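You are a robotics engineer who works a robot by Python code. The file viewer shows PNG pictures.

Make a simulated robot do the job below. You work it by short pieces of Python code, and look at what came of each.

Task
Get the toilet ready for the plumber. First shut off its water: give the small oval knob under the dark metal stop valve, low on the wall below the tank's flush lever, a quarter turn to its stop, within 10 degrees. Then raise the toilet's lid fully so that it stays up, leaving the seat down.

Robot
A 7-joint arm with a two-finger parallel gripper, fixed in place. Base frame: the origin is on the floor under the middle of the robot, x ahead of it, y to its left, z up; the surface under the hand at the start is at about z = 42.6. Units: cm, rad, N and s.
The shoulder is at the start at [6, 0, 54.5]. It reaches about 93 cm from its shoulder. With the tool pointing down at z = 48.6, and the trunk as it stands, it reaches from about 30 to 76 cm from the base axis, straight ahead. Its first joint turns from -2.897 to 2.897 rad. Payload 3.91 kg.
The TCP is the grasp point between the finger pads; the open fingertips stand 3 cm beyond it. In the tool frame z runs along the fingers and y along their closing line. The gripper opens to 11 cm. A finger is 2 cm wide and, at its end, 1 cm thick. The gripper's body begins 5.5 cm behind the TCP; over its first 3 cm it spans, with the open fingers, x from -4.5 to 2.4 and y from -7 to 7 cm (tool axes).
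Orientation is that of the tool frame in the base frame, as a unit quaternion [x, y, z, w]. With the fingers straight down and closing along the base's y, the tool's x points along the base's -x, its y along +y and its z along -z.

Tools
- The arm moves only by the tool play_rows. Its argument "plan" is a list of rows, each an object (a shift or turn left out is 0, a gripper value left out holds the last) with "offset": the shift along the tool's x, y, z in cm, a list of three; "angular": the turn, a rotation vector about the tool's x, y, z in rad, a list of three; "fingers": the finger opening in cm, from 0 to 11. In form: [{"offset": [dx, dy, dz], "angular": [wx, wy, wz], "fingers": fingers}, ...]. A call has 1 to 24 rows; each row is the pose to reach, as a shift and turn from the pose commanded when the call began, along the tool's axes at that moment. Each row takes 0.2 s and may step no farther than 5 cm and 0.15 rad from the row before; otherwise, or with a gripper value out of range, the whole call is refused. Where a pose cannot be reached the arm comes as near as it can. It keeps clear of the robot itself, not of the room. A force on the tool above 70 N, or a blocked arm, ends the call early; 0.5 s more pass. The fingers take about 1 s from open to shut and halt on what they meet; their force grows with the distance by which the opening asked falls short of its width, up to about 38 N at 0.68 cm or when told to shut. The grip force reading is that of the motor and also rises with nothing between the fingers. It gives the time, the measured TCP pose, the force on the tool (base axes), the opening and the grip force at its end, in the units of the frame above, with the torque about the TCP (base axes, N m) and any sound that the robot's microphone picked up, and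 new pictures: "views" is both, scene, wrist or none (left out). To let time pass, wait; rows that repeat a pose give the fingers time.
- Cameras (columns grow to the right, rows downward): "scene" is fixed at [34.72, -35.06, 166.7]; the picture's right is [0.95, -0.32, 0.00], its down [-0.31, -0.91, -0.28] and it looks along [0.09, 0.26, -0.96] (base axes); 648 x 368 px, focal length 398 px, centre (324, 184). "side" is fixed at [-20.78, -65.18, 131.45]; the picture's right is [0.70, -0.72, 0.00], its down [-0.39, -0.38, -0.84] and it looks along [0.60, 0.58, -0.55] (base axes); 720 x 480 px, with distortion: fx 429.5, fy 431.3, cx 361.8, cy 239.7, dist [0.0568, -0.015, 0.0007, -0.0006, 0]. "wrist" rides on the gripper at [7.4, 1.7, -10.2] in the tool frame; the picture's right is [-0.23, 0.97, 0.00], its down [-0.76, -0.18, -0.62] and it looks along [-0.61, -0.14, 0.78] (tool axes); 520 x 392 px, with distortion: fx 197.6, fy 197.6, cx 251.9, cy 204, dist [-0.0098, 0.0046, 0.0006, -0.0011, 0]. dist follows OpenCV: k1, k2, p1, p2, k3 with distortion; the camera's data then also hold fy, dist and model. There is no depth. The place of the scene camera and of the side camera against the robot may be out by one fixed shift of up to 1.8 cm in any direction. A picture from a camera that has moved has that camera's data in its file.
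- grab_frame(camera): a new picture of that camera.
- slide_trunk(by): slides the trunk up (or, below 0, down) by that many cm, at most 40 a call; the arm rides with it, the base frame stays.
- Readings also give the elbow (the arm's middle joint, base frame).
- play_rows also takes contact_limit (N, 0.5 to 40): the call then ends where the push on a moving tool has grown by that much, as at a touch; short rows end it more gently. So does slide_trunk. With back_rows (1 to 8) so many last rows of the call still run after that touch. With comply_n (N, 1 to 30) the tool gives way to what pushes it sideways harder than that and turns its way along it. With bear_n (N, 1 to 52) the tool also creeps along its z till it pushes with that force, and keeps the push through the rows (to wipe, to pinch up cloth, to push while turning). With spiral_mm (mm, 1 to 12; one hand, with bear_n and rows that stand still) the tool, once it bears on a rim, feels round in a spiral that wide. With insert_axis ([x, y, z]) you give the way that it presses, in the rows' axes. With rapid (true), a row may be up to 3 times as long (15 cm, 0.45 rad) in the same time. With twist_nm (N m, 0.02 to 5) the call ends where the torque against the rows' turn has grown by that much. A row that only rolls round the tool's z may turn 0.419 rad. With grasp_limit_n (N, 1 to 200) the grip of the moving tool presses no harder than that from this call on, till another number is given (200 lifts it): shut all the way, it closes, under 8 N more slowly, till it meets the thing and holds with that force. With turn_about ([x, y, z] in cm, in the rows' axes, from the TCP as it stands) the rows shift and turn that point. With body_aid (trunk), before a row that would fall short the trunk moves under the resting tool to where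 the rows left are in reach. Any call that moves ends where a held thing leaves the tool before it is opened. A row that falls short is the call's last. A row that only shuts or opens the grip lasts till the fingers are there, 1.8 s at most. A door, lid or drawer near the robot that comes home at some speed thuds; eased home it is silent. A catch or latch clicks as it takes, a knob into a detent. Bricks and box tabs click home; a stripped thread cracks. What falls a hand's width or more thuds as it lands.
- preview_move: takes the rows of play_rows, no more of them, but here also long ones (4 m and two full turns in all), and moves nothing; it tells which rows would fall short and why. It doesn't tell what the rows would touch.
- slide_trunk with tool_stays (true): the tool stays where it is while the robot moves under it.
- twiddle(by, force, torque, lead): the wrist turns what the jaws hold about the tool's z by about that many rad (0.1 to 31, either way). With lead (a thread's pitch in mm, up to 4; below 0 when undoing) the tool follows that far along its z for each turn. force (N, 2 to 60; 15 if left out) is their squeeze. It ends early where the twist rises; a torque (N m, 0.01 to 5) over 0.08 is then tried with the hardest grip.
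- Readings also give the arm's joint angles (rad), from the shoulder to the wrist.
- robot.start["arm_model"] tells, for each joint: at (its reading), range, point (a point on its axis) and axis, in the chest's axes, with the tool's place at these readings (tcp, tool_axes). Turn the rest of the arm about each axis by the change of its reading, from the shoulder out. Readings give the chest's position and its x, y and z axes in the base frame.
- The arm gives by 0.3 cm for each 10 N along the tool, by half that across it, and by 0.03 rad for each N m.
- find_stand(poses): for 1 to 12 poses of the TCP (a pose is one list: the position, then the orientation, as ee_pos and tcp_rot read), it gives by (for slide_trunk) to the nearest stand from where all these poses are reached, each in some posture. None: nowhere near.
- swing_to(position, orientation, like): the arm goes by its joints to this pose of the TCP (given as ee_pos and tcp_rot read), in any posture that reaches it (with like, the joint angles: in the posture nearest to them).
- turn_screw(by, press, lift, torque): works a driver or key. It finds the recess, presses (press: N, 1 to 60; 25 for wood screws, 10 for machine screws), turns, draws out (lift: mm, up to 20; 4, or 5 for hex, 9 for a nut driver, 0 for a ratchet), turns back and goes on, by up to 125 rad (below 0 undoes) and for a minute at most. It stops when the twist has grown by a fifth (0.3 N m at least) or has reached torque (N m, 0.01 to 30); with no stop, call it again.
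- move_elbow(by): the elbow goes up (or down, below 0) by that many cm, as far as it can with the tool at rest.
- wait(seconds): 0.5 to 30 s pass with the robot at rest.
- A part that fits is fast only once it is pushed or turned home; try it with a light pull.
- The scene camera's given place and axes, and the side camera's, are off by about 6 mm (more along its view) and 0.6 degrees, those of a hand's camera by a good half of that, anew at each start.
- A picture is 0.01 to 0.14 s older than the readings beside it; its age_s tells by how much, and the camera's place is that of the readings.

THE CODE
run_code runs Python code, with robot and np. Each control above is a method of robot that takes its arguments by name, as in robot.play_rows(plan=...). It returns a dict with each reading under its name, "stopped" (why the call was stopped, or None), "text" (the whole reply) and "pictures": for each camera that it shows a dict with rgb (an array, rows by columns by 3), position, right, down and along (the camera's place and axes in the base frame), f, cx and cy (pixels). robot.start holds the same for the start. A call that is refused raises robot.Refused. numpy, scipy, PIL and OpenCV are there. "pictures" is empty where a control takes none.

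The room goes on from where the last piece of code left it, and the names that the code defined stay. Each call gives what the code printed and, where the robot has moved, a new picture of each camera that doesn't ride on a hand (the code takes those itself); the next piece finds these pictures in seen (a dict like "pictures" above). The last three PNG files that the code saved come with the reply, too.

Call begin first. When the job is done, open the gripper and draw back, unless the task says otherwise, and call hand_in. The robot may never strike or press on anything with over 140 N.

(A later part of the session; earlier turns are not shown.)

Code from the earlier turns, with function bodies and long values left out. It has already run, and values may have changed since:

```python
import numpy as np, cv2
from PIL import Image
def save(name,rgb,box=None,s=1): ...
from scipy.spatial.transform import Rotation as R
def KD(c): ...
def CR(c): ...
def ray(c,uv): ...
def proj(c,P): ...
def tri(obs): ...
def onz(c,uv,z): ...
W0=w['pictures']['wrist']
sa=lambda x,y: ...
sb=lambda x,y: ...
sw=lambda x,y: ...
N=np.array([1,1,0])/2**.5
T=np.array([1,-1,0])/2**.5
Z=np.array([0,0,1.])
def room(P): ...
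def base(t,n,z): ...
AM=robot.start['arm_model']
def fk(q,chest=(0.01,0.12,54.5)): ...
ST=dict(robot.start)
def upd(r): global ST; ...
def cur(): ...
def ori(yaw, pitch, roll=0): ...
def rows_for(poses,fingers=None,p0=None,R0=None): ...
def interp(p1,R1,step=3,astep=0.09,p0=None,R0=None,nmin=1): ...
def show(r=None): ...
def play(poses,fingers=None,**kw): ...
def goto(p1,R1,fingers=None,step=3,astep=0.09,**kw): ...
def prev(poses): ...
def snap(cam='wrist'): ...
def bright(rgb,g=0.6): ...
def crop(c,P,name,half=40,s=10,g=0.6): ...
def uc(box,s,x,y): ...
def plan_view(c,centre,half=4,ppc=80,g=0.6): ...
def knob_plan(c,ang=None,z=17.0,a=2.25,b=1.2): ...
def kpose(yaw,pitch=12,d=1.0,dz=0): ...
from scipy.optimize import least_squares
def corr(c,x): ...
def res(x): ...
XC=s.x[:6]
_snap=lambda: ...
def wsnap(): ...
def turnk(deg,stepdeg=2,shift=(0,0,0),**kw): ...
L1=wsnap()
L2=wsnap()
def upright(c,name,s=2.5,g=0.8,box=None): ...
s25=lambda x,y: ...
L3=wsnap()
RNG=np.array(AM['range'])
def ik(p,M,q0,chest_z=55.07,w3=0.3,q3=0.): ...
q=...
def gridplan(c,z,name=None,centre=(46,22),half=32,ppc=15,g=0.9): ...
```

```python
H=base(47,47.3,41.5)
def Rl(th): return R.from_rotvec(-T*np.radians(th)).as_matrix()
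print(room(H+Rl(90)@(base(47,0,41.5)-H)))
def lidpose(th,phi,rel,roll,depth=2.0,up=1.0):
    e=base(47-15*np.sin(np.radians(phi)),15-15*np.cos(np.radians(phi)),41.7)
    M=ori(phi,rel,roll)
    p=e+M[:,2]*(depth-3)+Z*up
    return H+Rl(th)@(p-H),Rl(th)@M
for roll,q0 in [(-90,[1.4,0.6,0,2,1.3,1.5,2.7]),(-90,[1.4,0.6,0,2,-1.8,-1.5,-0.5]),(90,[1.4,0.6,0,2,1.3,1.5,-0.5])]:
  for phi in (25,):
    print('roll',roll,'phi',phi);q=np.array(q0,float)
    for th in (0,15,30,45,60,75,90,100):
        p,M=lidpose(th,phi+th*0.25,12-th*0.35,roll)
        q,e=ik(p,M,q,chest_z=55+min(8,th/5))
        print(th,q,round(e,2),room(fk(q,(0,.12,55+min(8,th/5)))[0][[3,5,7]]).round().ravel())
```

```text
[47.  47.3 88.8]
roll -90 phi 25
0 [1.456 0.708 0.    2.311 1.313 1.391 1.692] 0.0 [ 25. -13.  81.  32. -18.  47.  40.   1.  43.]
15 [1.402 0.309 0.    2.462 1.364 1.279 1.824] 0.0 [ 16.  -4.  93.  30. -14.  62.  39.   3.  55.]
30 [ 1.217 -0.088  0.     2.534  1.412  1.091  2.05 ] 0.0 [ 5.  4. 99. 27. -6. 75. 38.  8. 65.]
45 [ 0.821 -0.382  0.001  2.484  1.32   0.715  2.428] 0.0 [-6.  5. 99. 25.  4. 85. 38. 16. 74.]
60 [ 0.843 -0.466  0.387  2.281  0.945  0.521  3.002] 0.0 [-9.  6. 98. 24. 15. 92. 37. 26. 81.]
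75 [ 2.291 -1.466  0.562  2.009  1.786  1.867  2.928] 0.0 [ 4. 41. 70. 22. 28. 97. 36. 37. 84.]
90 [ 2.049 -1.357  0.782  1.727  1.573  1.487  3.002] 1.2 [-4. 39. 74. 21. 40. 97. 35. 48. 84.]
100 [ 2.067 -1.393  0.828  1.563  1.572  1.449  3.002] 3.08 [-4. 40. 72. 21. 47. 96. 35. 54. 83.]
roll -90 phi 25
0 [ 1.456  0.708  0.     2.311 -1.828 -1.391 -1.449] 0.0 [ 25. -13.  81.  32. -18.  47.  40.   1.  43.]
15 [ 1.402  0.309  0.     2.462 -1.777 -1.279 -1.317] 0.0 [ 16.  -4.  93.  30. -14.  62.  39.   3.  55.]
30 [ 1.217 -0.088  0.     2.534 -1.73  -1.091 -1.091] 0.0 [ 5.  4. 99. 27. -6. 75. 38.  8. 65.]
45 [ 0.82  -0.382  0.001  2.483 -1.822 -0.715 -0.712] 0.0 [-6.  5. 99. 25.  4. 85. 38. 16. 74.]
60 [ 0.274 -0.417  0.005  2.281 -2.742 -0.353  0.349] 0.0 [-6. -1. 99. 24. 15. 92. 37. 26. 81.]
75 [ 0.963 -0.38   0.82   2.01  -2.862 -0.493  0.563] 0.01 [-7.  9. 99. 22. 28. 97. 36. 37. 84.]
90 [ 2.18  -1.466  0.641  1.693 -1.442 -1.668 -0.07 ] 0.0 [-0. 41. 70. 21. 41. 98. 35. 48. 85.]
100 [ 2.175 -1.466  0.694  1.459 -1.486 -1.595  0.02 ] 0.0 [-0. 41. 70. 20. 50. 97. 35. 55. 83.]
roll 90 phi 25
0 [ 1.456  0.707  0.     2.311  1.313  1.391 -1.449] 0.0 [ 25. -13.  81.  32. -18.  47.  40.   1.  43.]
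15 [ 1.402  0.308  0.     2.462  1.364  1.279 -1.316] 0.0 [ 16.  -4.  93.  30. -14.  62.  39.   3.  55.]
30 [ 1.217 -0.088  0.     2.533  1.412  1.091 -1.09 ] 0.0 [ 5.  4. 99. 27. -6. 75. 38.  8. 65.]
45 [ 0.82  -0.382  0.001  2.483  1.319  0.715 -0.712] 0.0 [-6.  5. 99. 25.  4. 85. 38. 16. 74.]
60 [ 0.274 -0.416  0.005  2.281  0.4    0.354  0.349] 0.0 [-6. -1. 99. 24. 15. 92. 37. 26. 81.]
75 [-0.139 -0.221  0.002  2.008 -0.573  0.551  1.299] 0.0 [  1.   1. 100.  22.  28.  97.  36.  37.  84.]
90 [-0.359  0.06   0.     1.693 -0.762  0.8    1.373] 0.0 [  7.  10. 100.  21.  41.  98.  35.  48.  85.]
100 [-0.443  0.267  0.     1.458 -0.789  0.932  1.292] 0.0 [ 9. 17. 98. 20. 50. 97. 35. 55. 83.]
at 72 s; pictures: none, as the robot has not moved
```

```python
p,M=base(44,-2,68),ori(10,80,90)
q,e=ik(p,M,np.array([0.9,0.2,0,1.8,0,1.3,0.]));print(q,e)
r=upd(robot.swing_to(position=[float(v) for v in p],orientation=[float(v) for v in R.from_matrix(M).as_quat()],like=[float(v) for v in q]));show(r)
L4=wsnap();upright(L4,'w1.png',s=2)
prev([(base(44,-8,56),ori(10,45,90)),(base(43,-9,46),ori(10,15,90)),(base(44.5,-1,44),ori(10,10,90))])
```

```text
[ 1.029  0.056 -0.     1.742  0.178  1.359 -0.108] 1.3135991669719124e-06
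t=79.2 stop=None room [43.94  -1.952 67.92 ] yaw 8.7 pitch 80.1 F [0.566 0.283 0.1  ] Tq [ 0.014 -0.028 -0.02 ] open 11.01 gf 0.1 q [0.962, 0.054, -0.07, 1.744, 0.178, 1.363, -0.11] elb [ 9.942  3.267 92.24 ] chest z 55.0
every row is in reach
at 79 s; pictures: scene, side, w1.png
```

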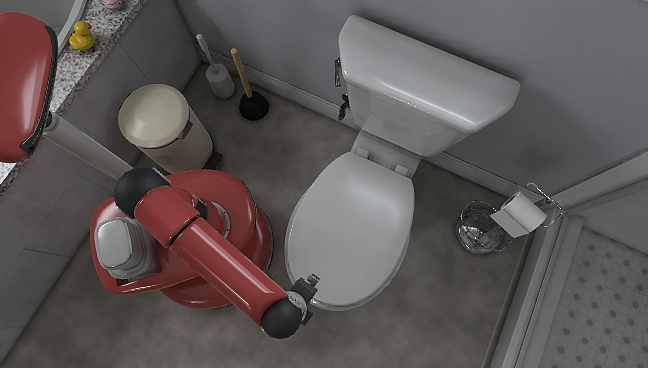

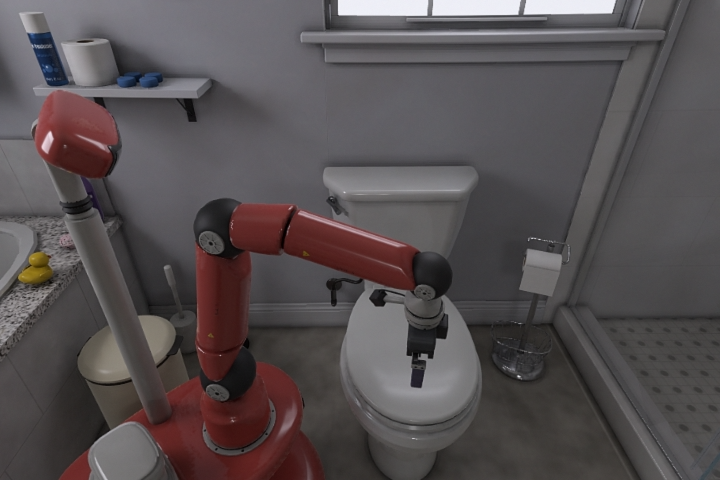

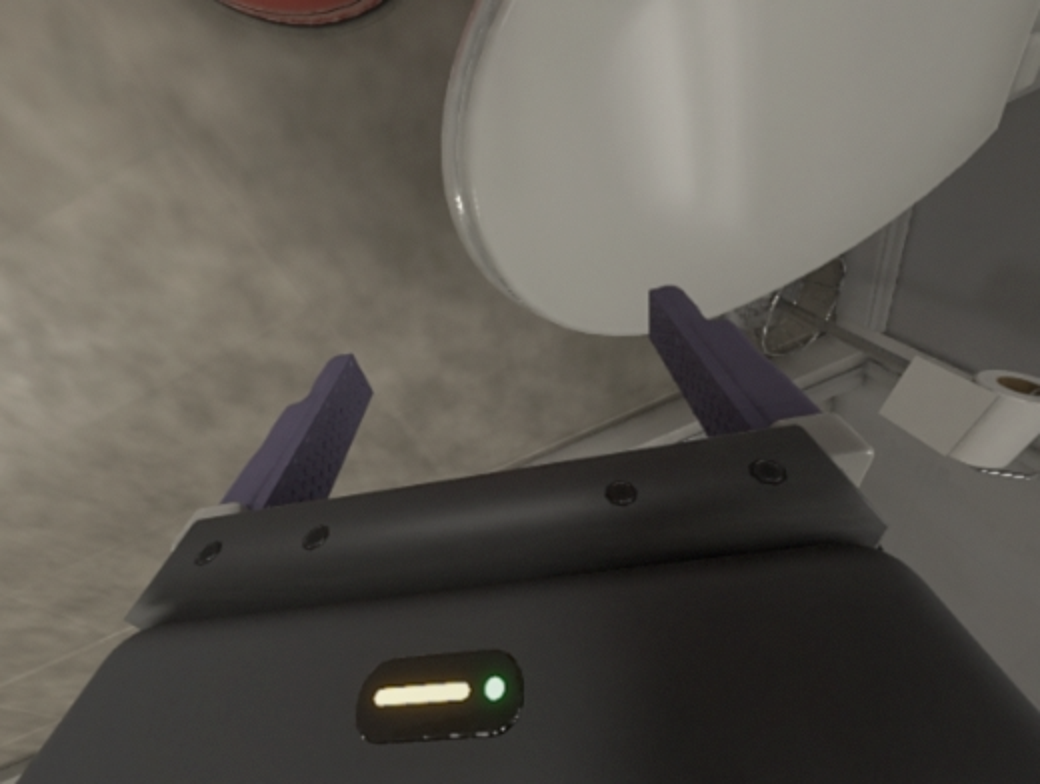

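```python
goto(base(44,-9,56),ori(10,45,90),step=2.5,astep=0.08)
goto(base(44,-10,46),ori(10,15,90),step=2,astep=0.07)
L5=wsnap()
goto(base(46,-9,40),ori(10,0,90),step=1.5,astep=0.05)
L6=wsnap()
def vview(c,name,look,f=900,w=1100,h=700,g=0.7):
    # upright virtual pinhole view from the camera's place toward 'look'
    o=np.array(c['position']);a=np.array(look)-o;a/=np.linalg.norm(a)
    rt=np.cross(a,Z);rt/=np.linalg.norm(rt);dn=np.cross(a,rt)
    u,v=np.meshgrid(np.arange(w)-w/2,np.arange(h)-h/2)
    P=o+10*(a+u[...,None]/f*rt+v[...,None]/f*dn)
    uv=proj(c,P.reshape(-1,3)).reshape(h,w,2).astype(np.float32)
    im=cv2.remap(bright(c['rgb'],g),uv[...,0],uv[...,1],cv2.INTER_CUBIC)
    vc={'position':o,'right':rt,'down':dn,'along':a,'f':f,'cx':w/2,'cy':h/2,'rgb':im}
    if name: Image.fromarray(im).save(name)
    return vc
V5=vview(L5,'w1.png',base(47,0,41));V6=vview(L6,'w2.png',base(47,0,41))
gridplan(L4,42,'w3.png',centre=(46,8),half=20,ppc=24);
print(room(L5['position']),room(L6['position']))
```

```text
t=81.3 stop=None room [44.017 -8.959 56.12 ] yaw 10.3 pitch 44.5 F [ 0.424  1.131 -0.9  ] Tq [ 0.014 -0.057  0.01 ] open 11.01 gf 0.1 q [1.311, 0.36, -0.136, 1.876, 0.74, 1.412, -0.805] elb [18.738 -4.582 88.61 ] chest z 55.18
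   > joints allow a turn about the tool's z of: [4.014, -2.269]
t=83.3 stop=None room [44.173 -9.921 46.01 ] yaw 10.0 pitch 15.5 F [-0.071  0.354 -0.2  ] Tq [-0.021 -0.007  0.01 ] open 11.01 gf 0.0 q [1.499, 0.764, -0.044, 1.845, 0.96, 1.625, -1.145] elb [ 25.512 -14.326  79.46 ] chest z 55.18
   > joints allow a turn about the tool's z of: [4.363, -3.491]
t=85.0 stop=None room [45.806 -9.291 39.89 ] yaw 10.0 pitch -0.1 F [ 0.071 -0.354  0.3  ] Tq [ 0.028 -0.028 -0.01 ] open 11.01 gf 0.2 q [1.545, 1.045, 0.045, 1.716, 1.031, 1.74, -1.23] elb [ 29.119 -19.389  70.76 ] chest z 55.1
   > joints allow a turn about the tool's z of: [4.363, -2.967]
[ 35.322 -17.858  50.816] [ 36.863 -17.952  41.846]
at 85 s; pictures: scene, side, w1.png, w2.png, w3.png
```

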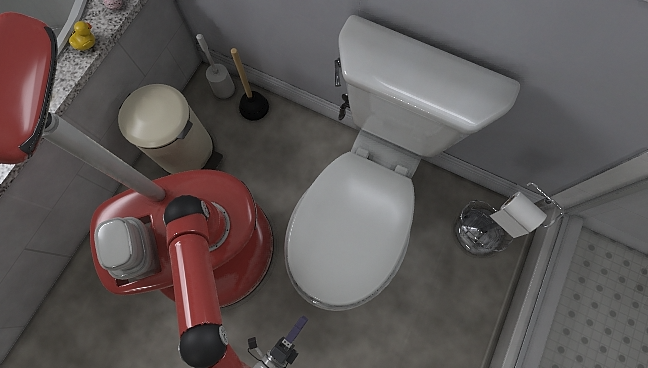

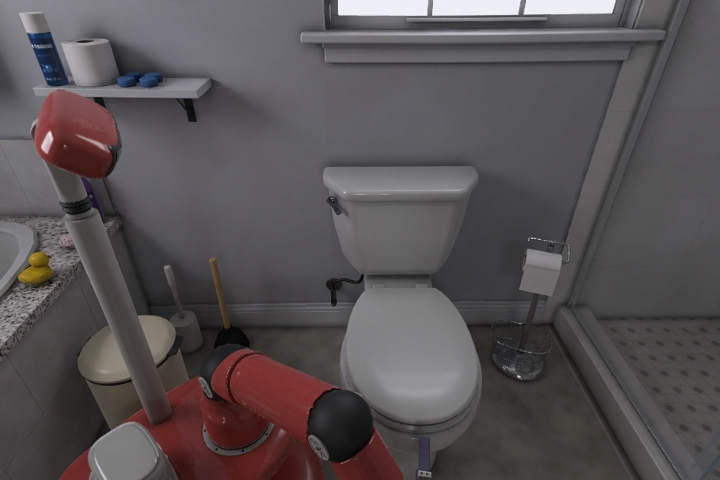

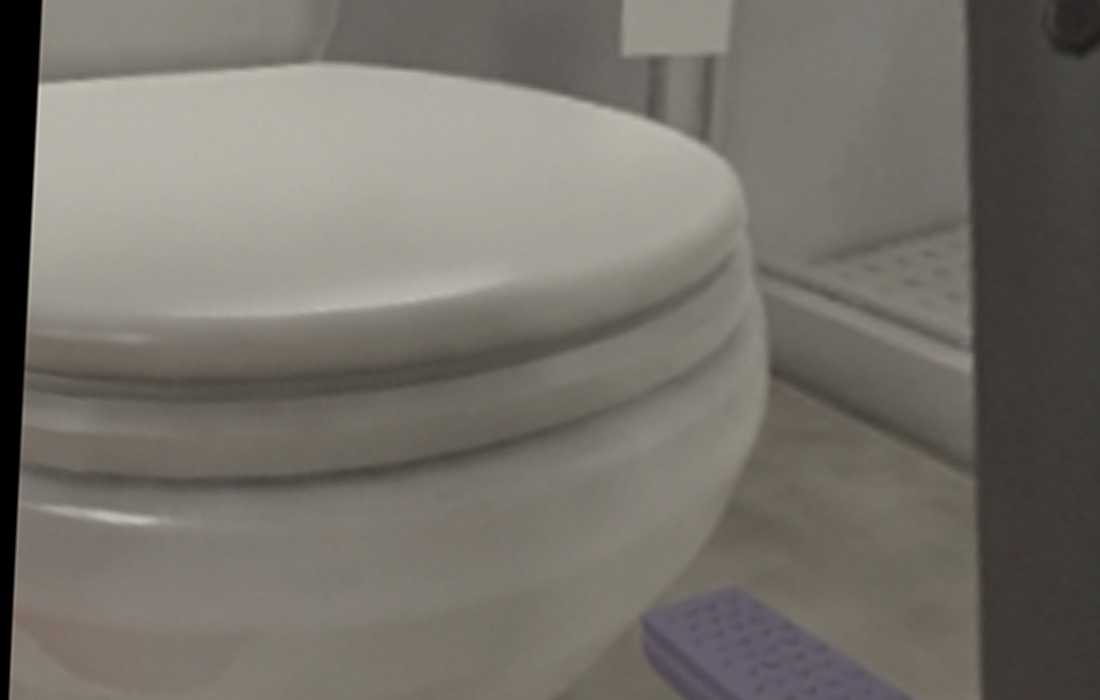

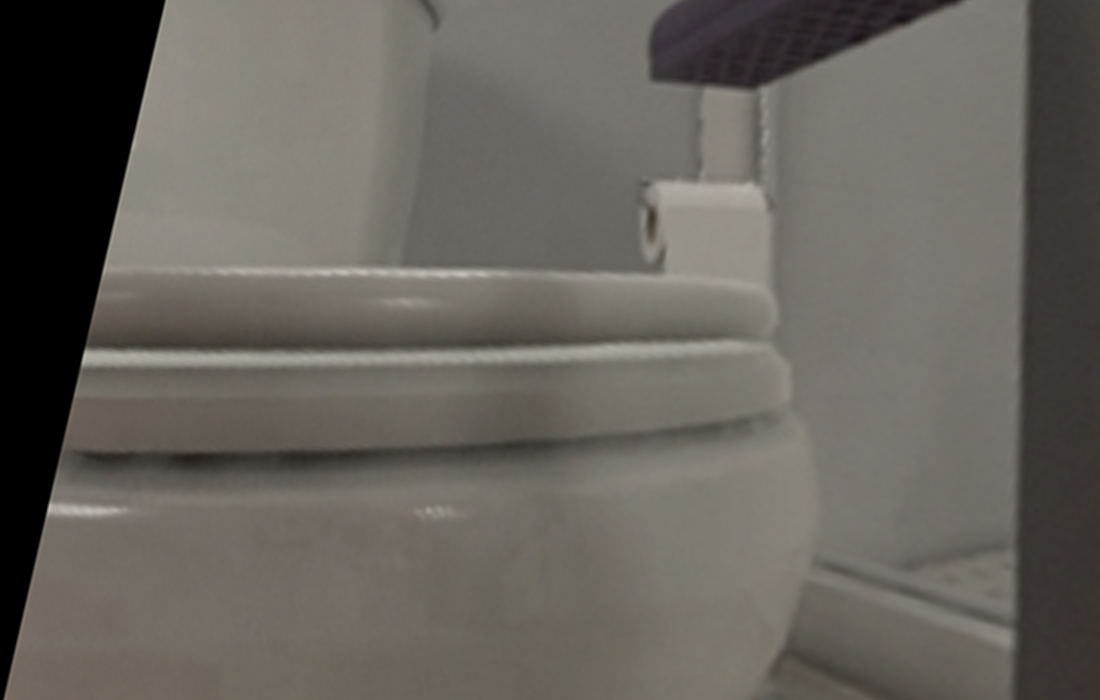

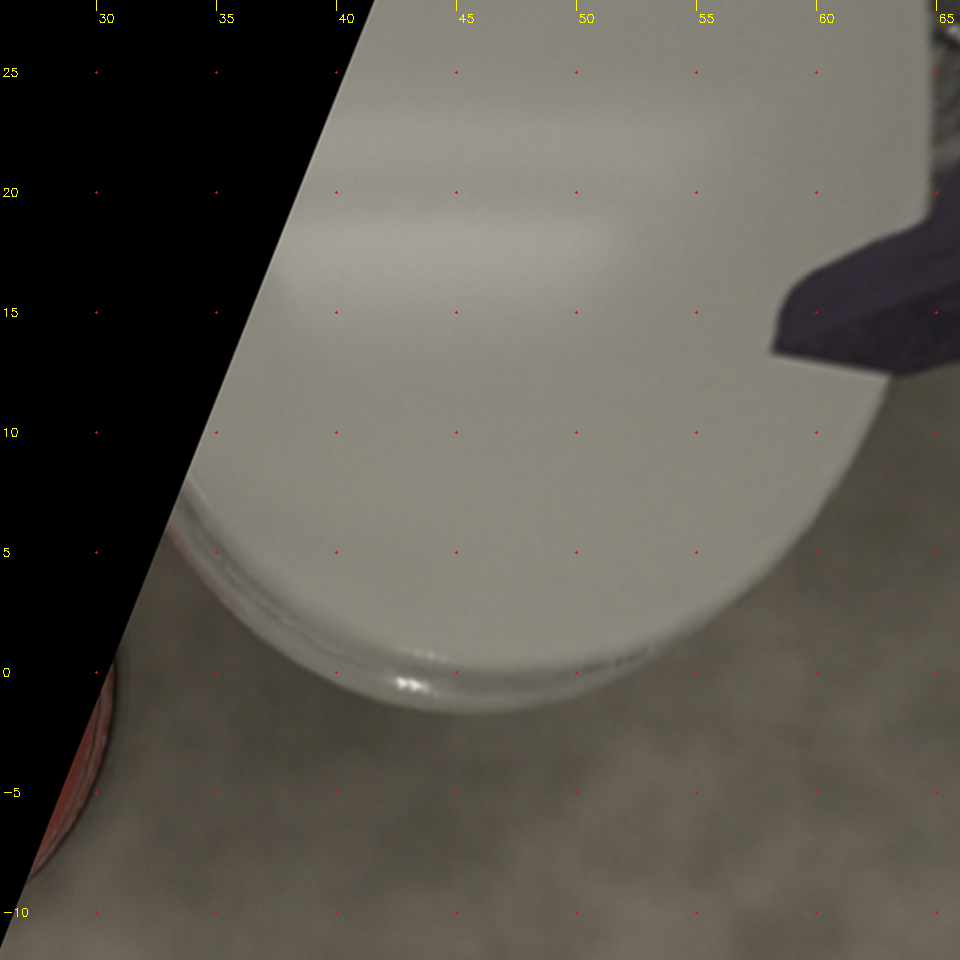

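```python
OP=5.0
def tippose(tip,M,op=None):
    op=OP if op is None else op
    return np.array(tip)-M@np.array([0,-op/2,3]),M
def tipnow():
    p,M=cur();return p+M@np.array([0,-ST['opening']/2,3])
M0=ori(10,20,90);h0=base(np.sin(np.radians(10)),np.cos(np.radians(10)),0)
E0=base(44.4,0.25,41.25)
goto(*tippose(E0-h0*6+Z*1,M0),fingers=OP,step=1.5,astep=0.06)
goto(*tippose(E0-h0*1.5,M0),step=0.8,contact_limit=4)
play([tippose(E0-h0*1.5,M0)]*2)
print('tip',room(tipnow()))
L7=wsnap();V7=vview(L7,'w1.png',E0,f=1300)
print(proj(V7,[tipnow(),E0]))
```

```text
t=87.3 stop=None room [43.07  -7.559 45.65 ] yaw 9.9 pitch 19.9 F [-0.424 -0.707  0.3  ] Tq [-0.007 -0.007  0.   ] open 4.99 gf 0.2 q [1.456, 0.702, -0.051, 1.943, 0.963, 1.522, -1.159] elb [ 25.201 -12.784  81.5  ] chest z 55.1
   > joints allow a turn about the tool's z of: [4.363, -3.491]
t=90.3 stop=None room [43.727 -3.267 44.81 ] yaw 10.4 pitch 20.1 F [-0.283  0.566 -0.1  ] Tq [0.014 0.014 0.02 ] open 4.99 gf 0.0 q [1.405, 0.686, -0.016, 2.019, 1.028, 1.44, -1.19] elb [ 25.774 -11.307  81.83 ] chest z 55.1
   > joints allow a turn about the tool's z of: [4.363, -1.92]
t=91.1 stop=None room [43.897 -3.111 44.56 ] yaw 9.7 pitch 19.6 F [ 0.212 -0.919 -0.4  ] Tq [0.   0.   0.05] open 4.99 gf 0.0 q [1.401, 0.698, -0.012, 2.012, 1.025, 1.445, -1.189] elb [ 26.156 -11.448  81.47 ] chest z 55.1
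   > joints allow a turn about the tool's z of: [4.363, -1.92]
tip [44.234 -1.15  41.204]
[[613.879 404.418]
 [550.    350.   ]]
at 91 s; pictures: scene, side, w1.png
```

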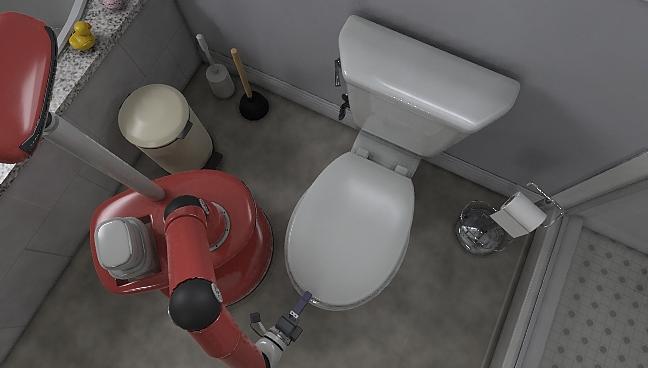

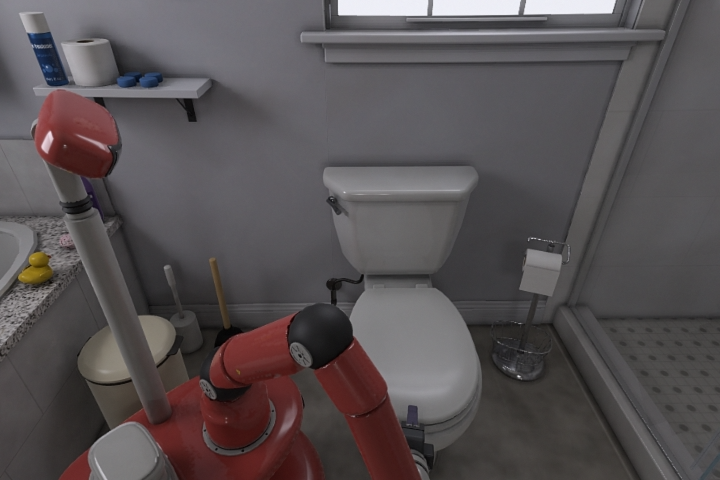

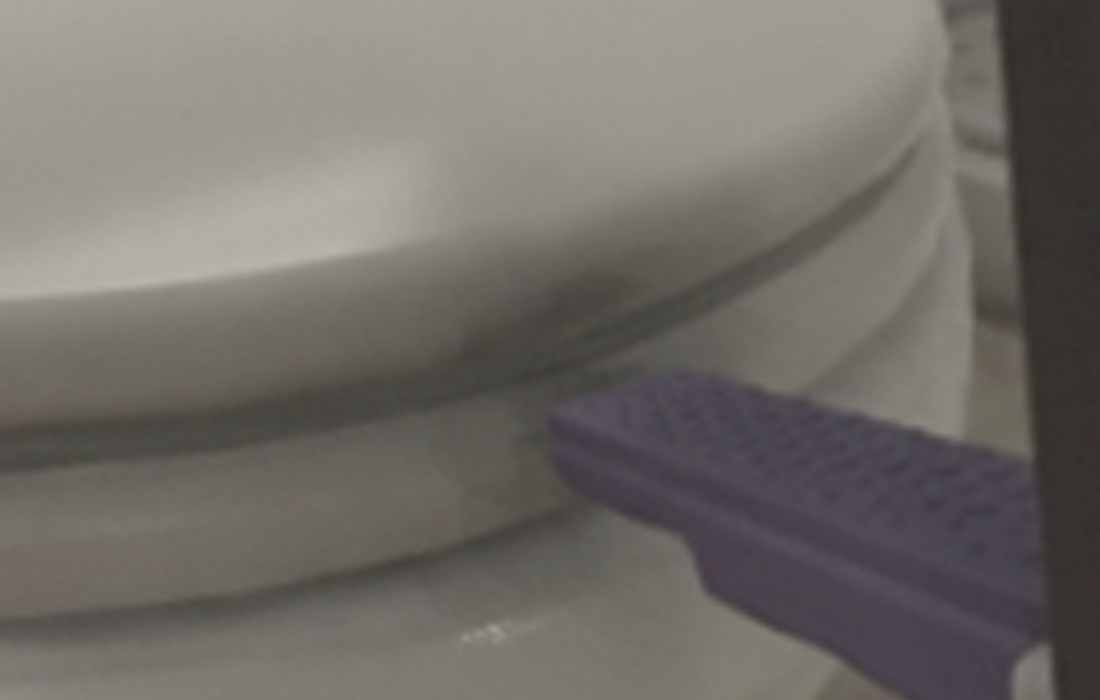

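```python
goto(*tippose(E0+h0*0.9,M0),step=0.15,contact_limit=4)
r=upd(robot.wait(seconds=0.5));show(r)
print('tip',room(tipnow()))
L8=wsnap();V8=vview(L8,'w1.png',E0,f=1300)
```

```text
t=93.7 stop=stopped in row 10: the force on the tool changed by as much as was asked; the commanded pose now lies on the row's line, as far along as the tool got room [43.996 -2.164 44.45 ] yaw 9.5 pitch 20.0 F [-0.212 -0.919 -1.   ] Tq [-0.106  0.021 -0.01 ] open 5.05 gf 1.1 q [1.386, 0.691, -0.007, 2.025, 1.037, 1.426, -1.178] elb [ 26.439 -11.08   81.47 ] chest z 55.1
   > joints allow a turn about the tool's z of: [4.363, -1.92]
   > stopped in row 10: the force on the tool changed by as much as was asked; the commanded pose now lies on the row's line, as far along as the tool got
t=94.2 stop=None room [43.989 -2.157 44.45 ] yaw 9.5 pitch 20.0 F [ 0.495 -2.192 -0.5  ] Tq [-0.092 -0.021 -0.01 ] open 5.05 gf 0.6 q [1.386, 0.691, -0.007, 2.026, 1.038, 1.424, -1.18] elb [ 26.142 -10.868  81.26 ] chest z 55.1
   > mean force: [-1.35, -1.54, -0.72]
tip [44.295 -0.225 41.051]
at 94 s; pictures: scene, side, w1.png
```

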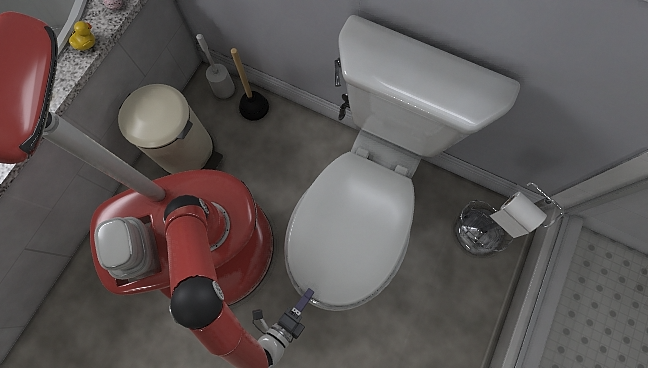

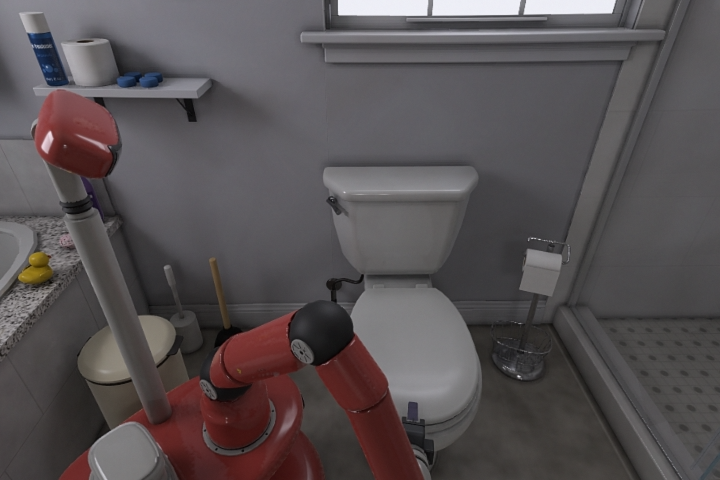

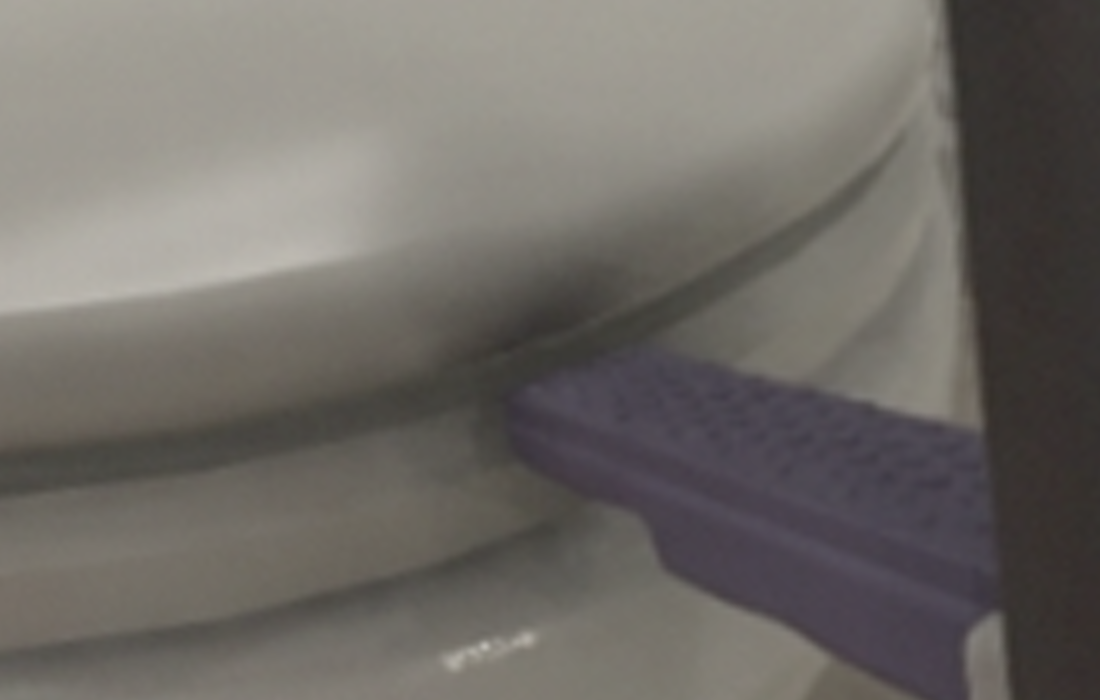

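```python
M1=ori(10,33,90)
E1=base(44.4,0.25,41.4)
goto(*tippose(E1-h0*1.3,M0),step=0.4)
play([tippose(E1-h0*1.3,ori(10,a,90)) for a in np.linspace(20,33,7)[1:]]+[tippose(E1-h0*1.3,M1)]*2)
print('tip',room(tipnow()))
goto(*tippose(E1+h0*0.9,M1),step=0.12,contact_limit=4)
r=upd(robot.wait(seconds=0.5));show(r)
print('tip',room(tipnow()))
L8=wsnap();V8=vview(L8,'w1.png',E0,f=1300)
```

```text
t=95.1 stop=None room [43.954 -2.843 44.75 ] yaw 10.2 pitch 20.1 F [ 0.283 -0.424  0.4  ] Tq [0.014 0.014 0.   ] open 4.99 gf 0.2 q [1.396, 0.684, -0.012, 2.025, 1.035, 1.433, -1.187] elb [ 26.036 -11.087  81.65 ] chest z 55.1
   > joints allow a turn about the tool's z of: [4.363, -1.92]
t=96.8 stop=None room [44.039 -2.121 45.21 ] yaw 10.1 pitch 32.7 F [-0.283  0.707 -0.1  ] Tq [0.007 0.007 0.01 ] open 4.99 gf 0.0 q [1.307, 0.564, -0.058, 2.068, 0.981, 1.272, -1.089] elb [24.261 -7.064 84.64 ] chest z 55.1
   > mean force: [0.15, -0.07, -0.3]
   > joints allow a turn about the tool's z of: [4.189, -3.665]
tip [44.234 -0.958 41.491]
t=100.0 stop=stopped in row 13: the force on the tool changed by as much as was asked; the commanded pose now lies on the row's line, as far along as the tool got room [44.152 -0.948 45.27 ] yaw 9.8 pitch 33.2 F [-0.778 -0.778 -1.2  ] Tq [-0.028  0.    -0.01 ] open 5.02 gf 0.3 q [1.286, 0.557, -0.047, 2.079, 0.993, 1.248, -1.086] elb [24.346 -7.234 85.02 ] chest z 55.1
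   > joints allow a turn about the tool's z of: [4.189, -3.84]
   > stopped in row 13: the force on the tool changed by as much as was asked; the commanded pose now lies on the row's line, as far along as the tool got
t=100.5 stop=None room [44.159 -1.054 45.19 ] yaw 9.9 pitch 33.2 F [ 0.495 -0.212  0.8  ] Tq [-0.028 -0.028  0.03 ] open 4.99 gf 0.0 q [1.286, 0.559, -0.047, 2.082, 0.993, 1.248, -1.089] elb [24.346 -7.234 85.02 ] chest z 55.19
   > mean force: [-0.53, -0.79, 0.29]
tip [44.362  0.074 41.46 ]
at 101 s; pictures: scene, side, w1.png
```

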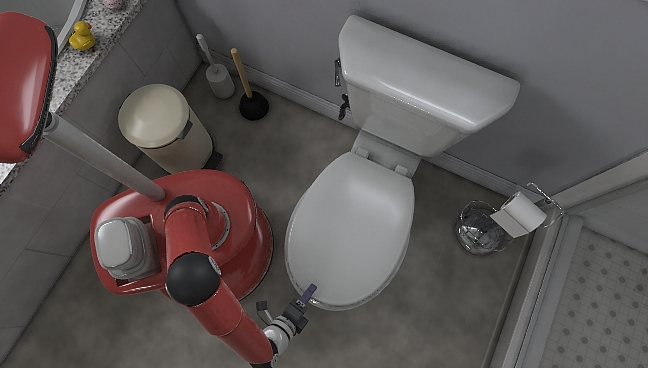

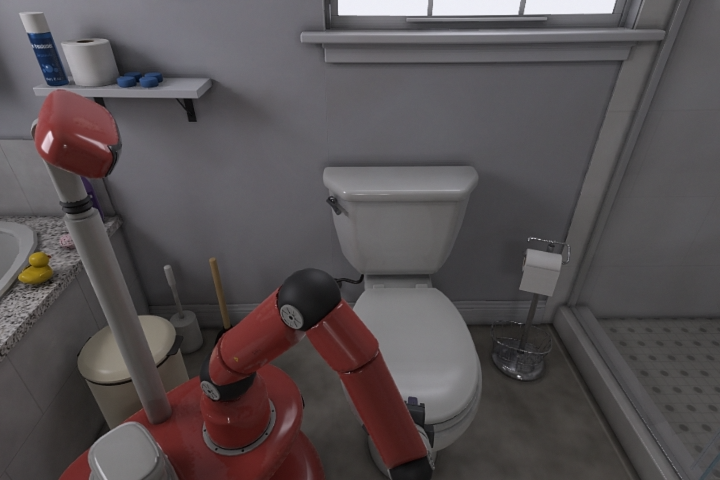

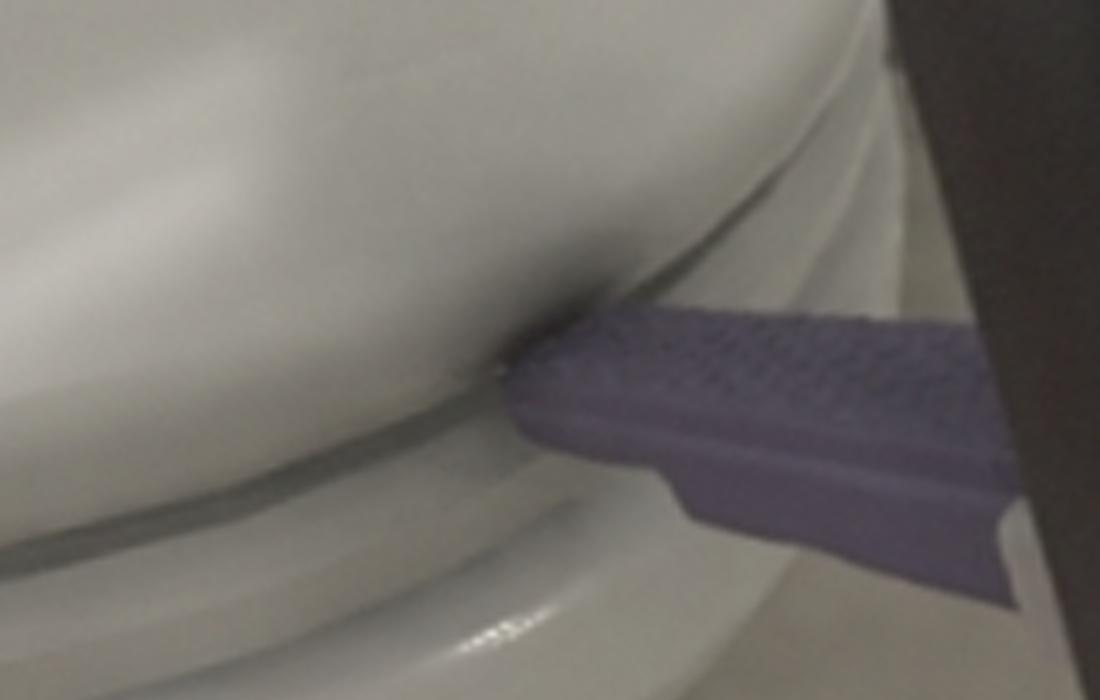

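```python
def rel(d,n,hold=0,**kw):
    p,M=cur();v=M.T@np.array(d,float)
    plan=[{'offset':[float(x) for x in v*k/n]} for k in range(1,n+1)]
    plan+= [plan[-1]]*hold
    r=upd(robot.play_rows(plan=plan,**kw));show(r);print('tip',room(tipnow()));return r
rel(h0*0.35,3,hold=2)
rel(Z*1.0+h0*0.1,6,hold=3)
L9=wsnap();V9=vview(L9,'w1.png',E0,f=1300)
```

```text
t=101.7 stop=None room [44.173 -0.997 45.21 ] yaw 9.8 pitch 33.5 F [-2.333 -6.718  0.4  ] Tq [-0.247  0.078  0.05 ] open 5.04 gf 1.7 q [1.281, 0.553, -0.047, 2.082, 0.991, 1.241, -1.084] elb [24.225 -6.887 84.61 ] chest z 55.19
   > mean force: [-6.71, -3.74, 0.99]
   > joints allow a turn about the tool's z of: [4.189, -3.84]
tip [44.364  0.097 41.453]
t=103.6 stop=None room [44.215 -0.856 46.03 ] yaw 10.0 pitch 34.0 F [ -1.414 -10.041  -4.6  ] Tq [-0.424  0.     0.1  ] open 5.1 gf 4.4 q [1.278, 0.529, -0.051, 2.086, 0.984, 1.244, -1.065] elb [23.95  -6.527 85.64 ] chest z 55.19
   > mean force: [-7.38, -6.42, -4.04]
   > joints allow a turn about the tool's z of: [4.189, -3.84]
tip [44.404  0.185 42.237]
at 104 s; pictures: scene, side, w1.png
```

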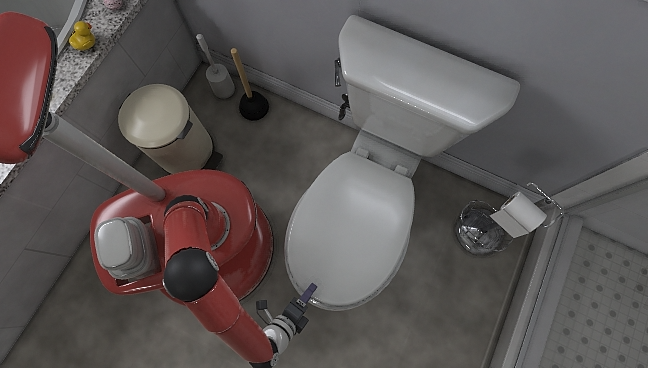

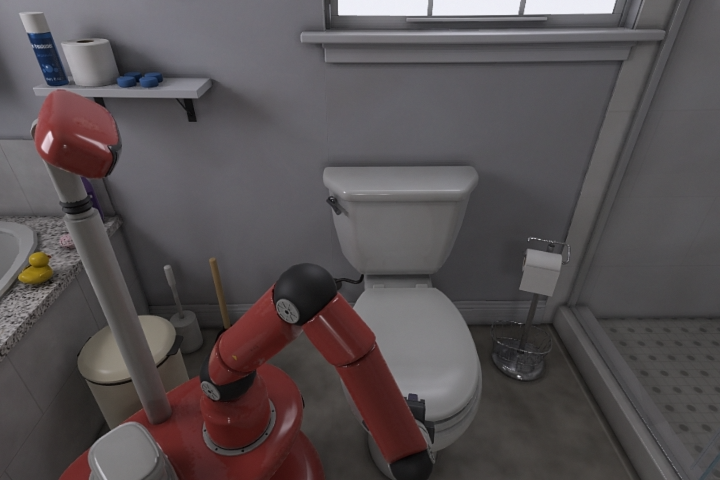

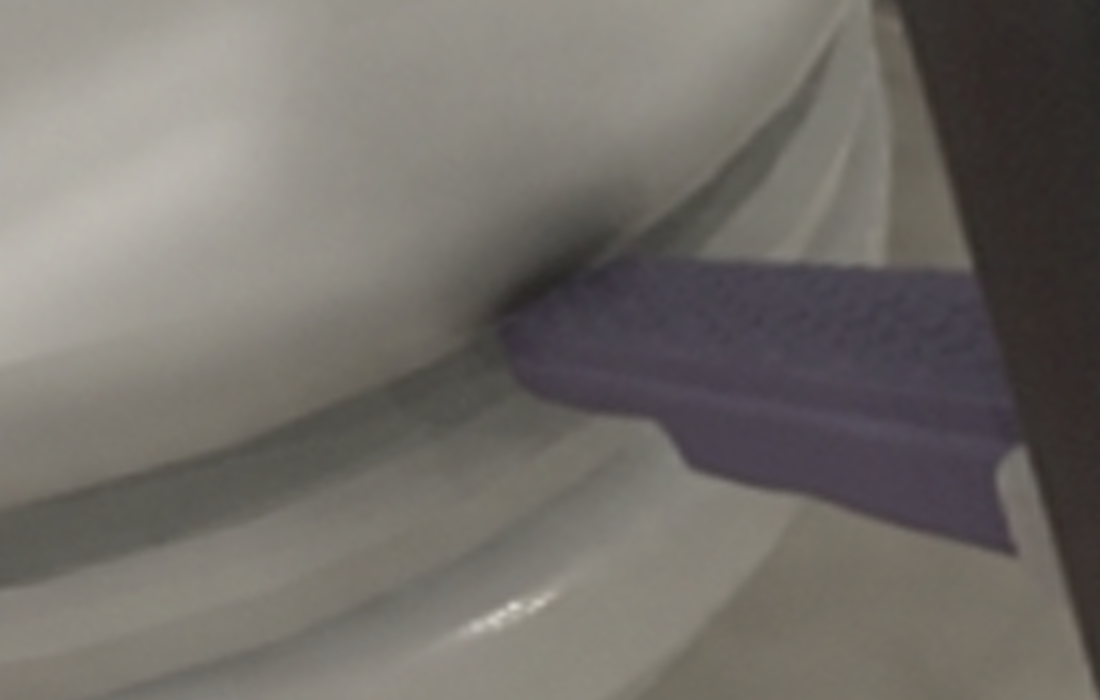

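```python
lat=base(np.cos(np.radians(8)),-np.sin(np.radians(8)),0)
rel(Z*0.8+h0*0.2,5,hold=2)
rel(lat*1.2+h0*0.35,6,hold=3)
L9=wsnap();V9=vview(L9,'w1.png',E0+Z*1.5+lat,f=1300)
```

```text
t=105.1 stop=None room [44.109 -0.99  46.78 ] yaw 10.0 pitch 34.3 F [ -1.98  -12.587  -4.6  ] Tq [-0.502  0.064  0.1  ] open 5.12 gf 5.3 q [1.274, 0.508, -0.051, 2.086, 0.979, 1.251, -1.045] elb [23.271 -6.06  86.14 ] chest z 55.19
   > mean force: [-9.27, -7.06, -3.52]
   > joints allow a turn about the tool's z of: [4.189, -2.094]
tip [44.304  0.031 42.976]
t=107.0 stop=None room [45.149 -0.87  46.94 ] yaw 9.3 pitch 34.5 F [ -9.758 -13.576  -3.2  ] Tq [-0.615  0.346  0.21 ] open 5.15 gf 6.1 q [1.262, 0.524, -0.051, 2.051, 0.972, 1.258, -1.014] elb [23.674 -6.039 85.62 ] chest z 55.09
   > mean force: [-17.43, -2.93, -3.44]
   > joints allow a turn about the tool's z of: [4.189, -2.094]
tip [45.294  0.133 43.118]
at 107 s; pictures: scene, side, w1.png
```

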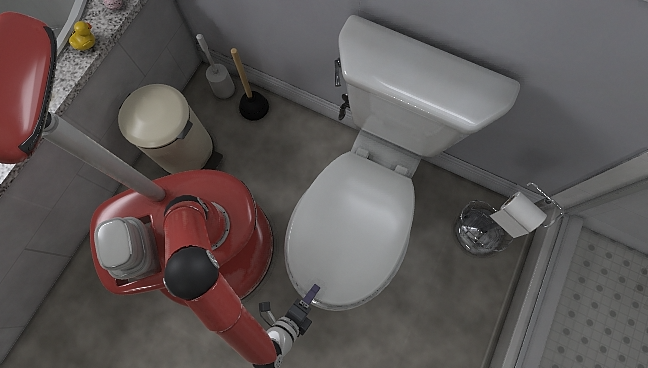

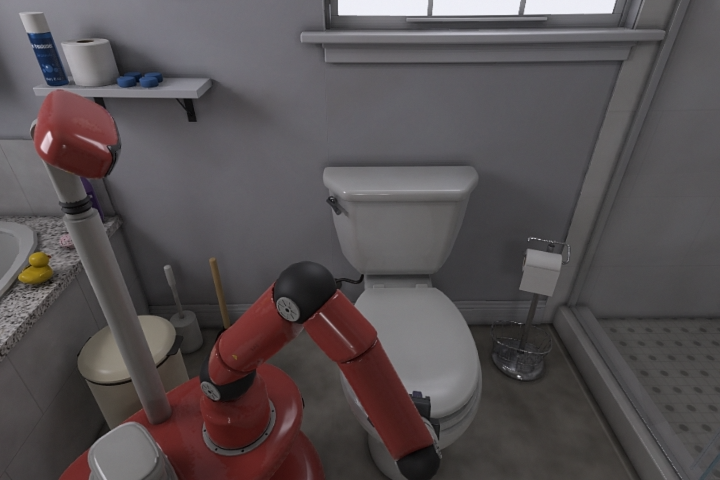

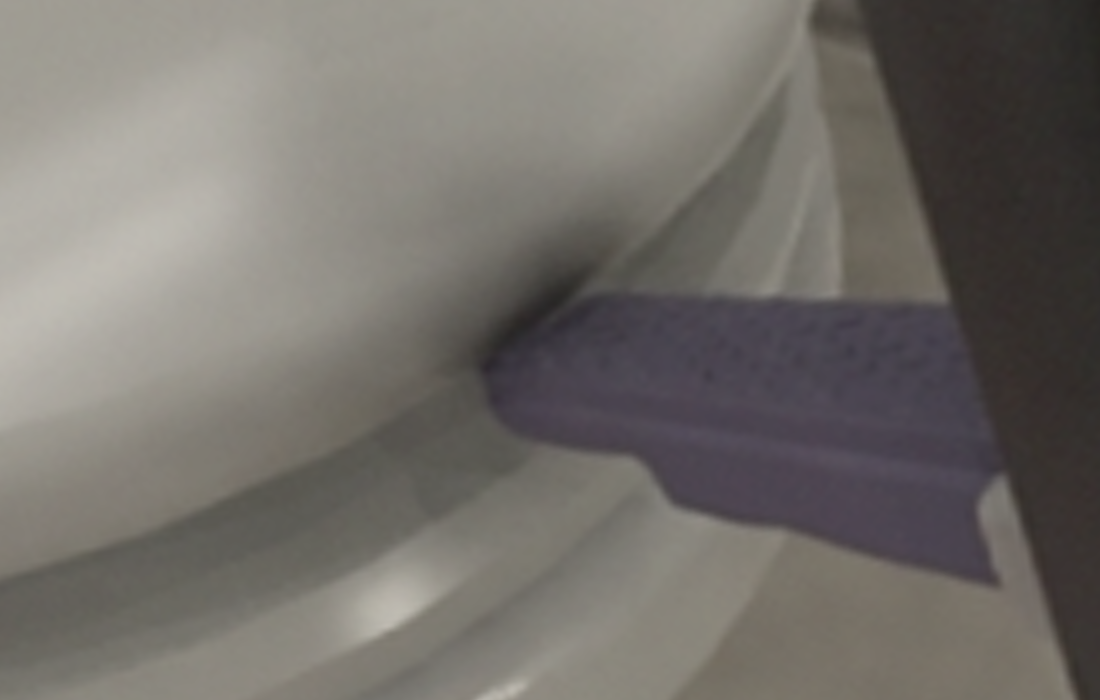

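```python
lat=base(1,-0.05,0)
rel(lat*1.5+h0*0.25,6,hold=3,contact_limit=15)
L10=wsnap()
ims=[cv2.resize(bright(c['rgb'],0.7)[140:220,190:270],None,fx=6,fy=6,interpolation=cv2.INTER_CUBIC) for c in (L8,L9,L10)]
Image.fromarray(np.hstack(ims)).save('w1.png')
```

```text
t=108.4 stop=stopped in row 4: the force on the tool changed by as much as was asked; the commanded pose now lies on the row's line, as far along as the tool got room [45.722 -0.877 46.82 ] yaw 9.2 pitch 35.0 F [ 1.061 -4.455 -3.3  ] Tq [-0.219 -0.021  0.06 ] open 5.04 gf 2.9 q [1.255, 0.529, -0.052, 2.032, 0.967, 1.257, -0.998] elb [24.126 -5.968 85.53 ] chest z 55.09
   > joints allow a turn about the tool's z of: [4.189, -2.094]
   > stopped in row 4: the force on the tool changed by as much as was asked; the commanded pose now lies on the row's line, as far along as the tool got
tip [45.855  0.126 43.035]
at 108 s; pictures: scene, side, w1.png
```

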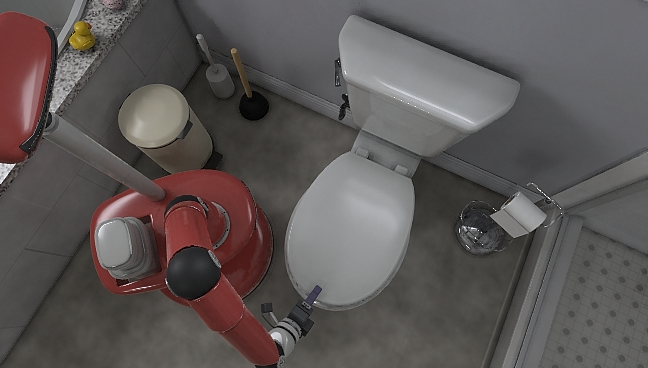

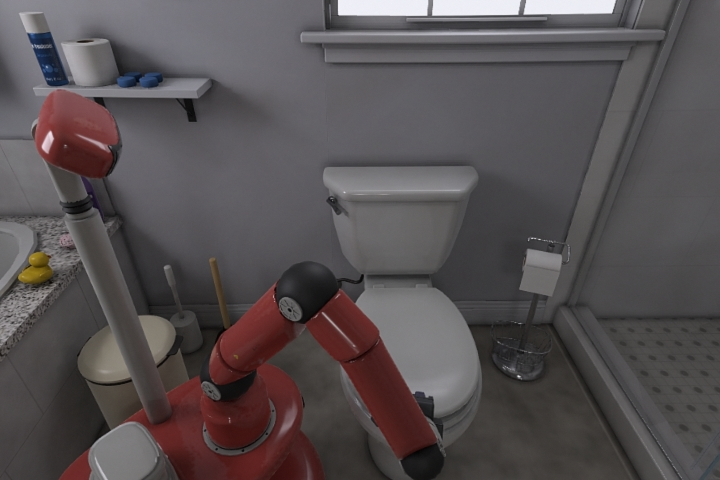

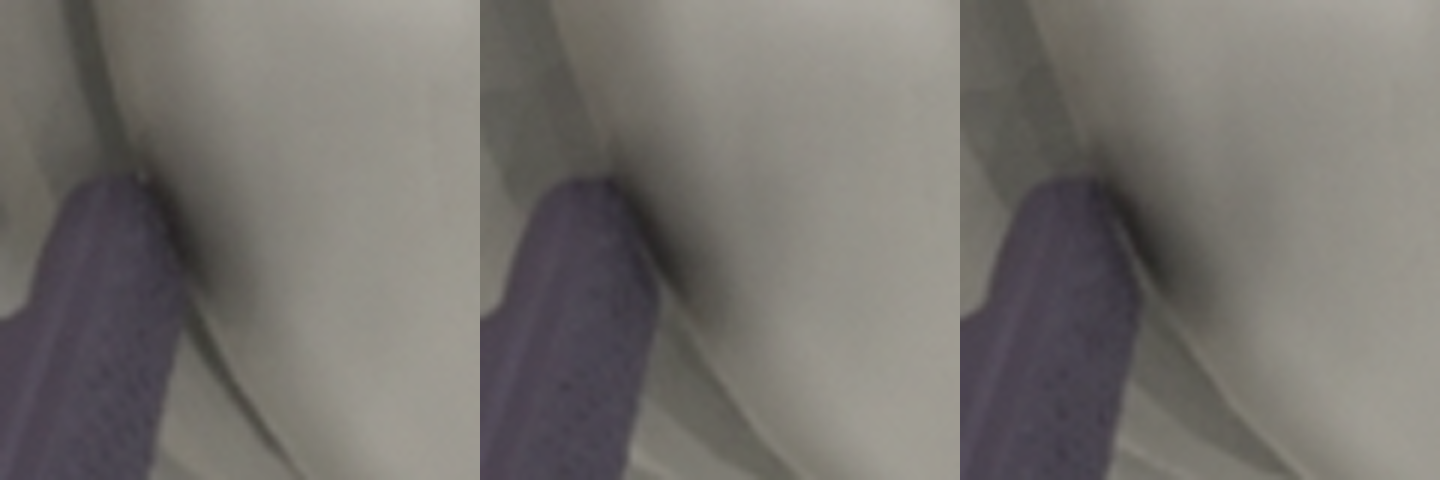

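```python
rel(N*0.4,4,hold=3)
L11=wsnap()
ims=[cv2.resize(bright(c['rgb'],0.7)[140:220,190:270],None,fx=6,fy=6,interpolation=cv2.INTER_CUBIC) for c in (L9,L10,L11)]
Image.fromarray(np.hstack(ims)).save('w1.png')
```

```text
t=109.8 stop=None room [45.714 -0.856 46.84 ] yaw 9.5 pitch 35.2 F [ 1.768 -7.849 -4.3  ] Tq [-0.346 -0.064  0.07 ] open 5.09 gf 3.4 q [1.253, 0.525, -0.051, 2.037, 0.97, 1.25, -1.002] elb [23.773 -5.827 85.42 ] chest z 55.09
   > mean force: [-4.12, -6.81, -3.8]
   > joints allow a turn about the tool's z of: [4.189, -2.094]
tip [45.856  0.117 43.031]
at 110 s; pictures: scene, side, w1.png
```

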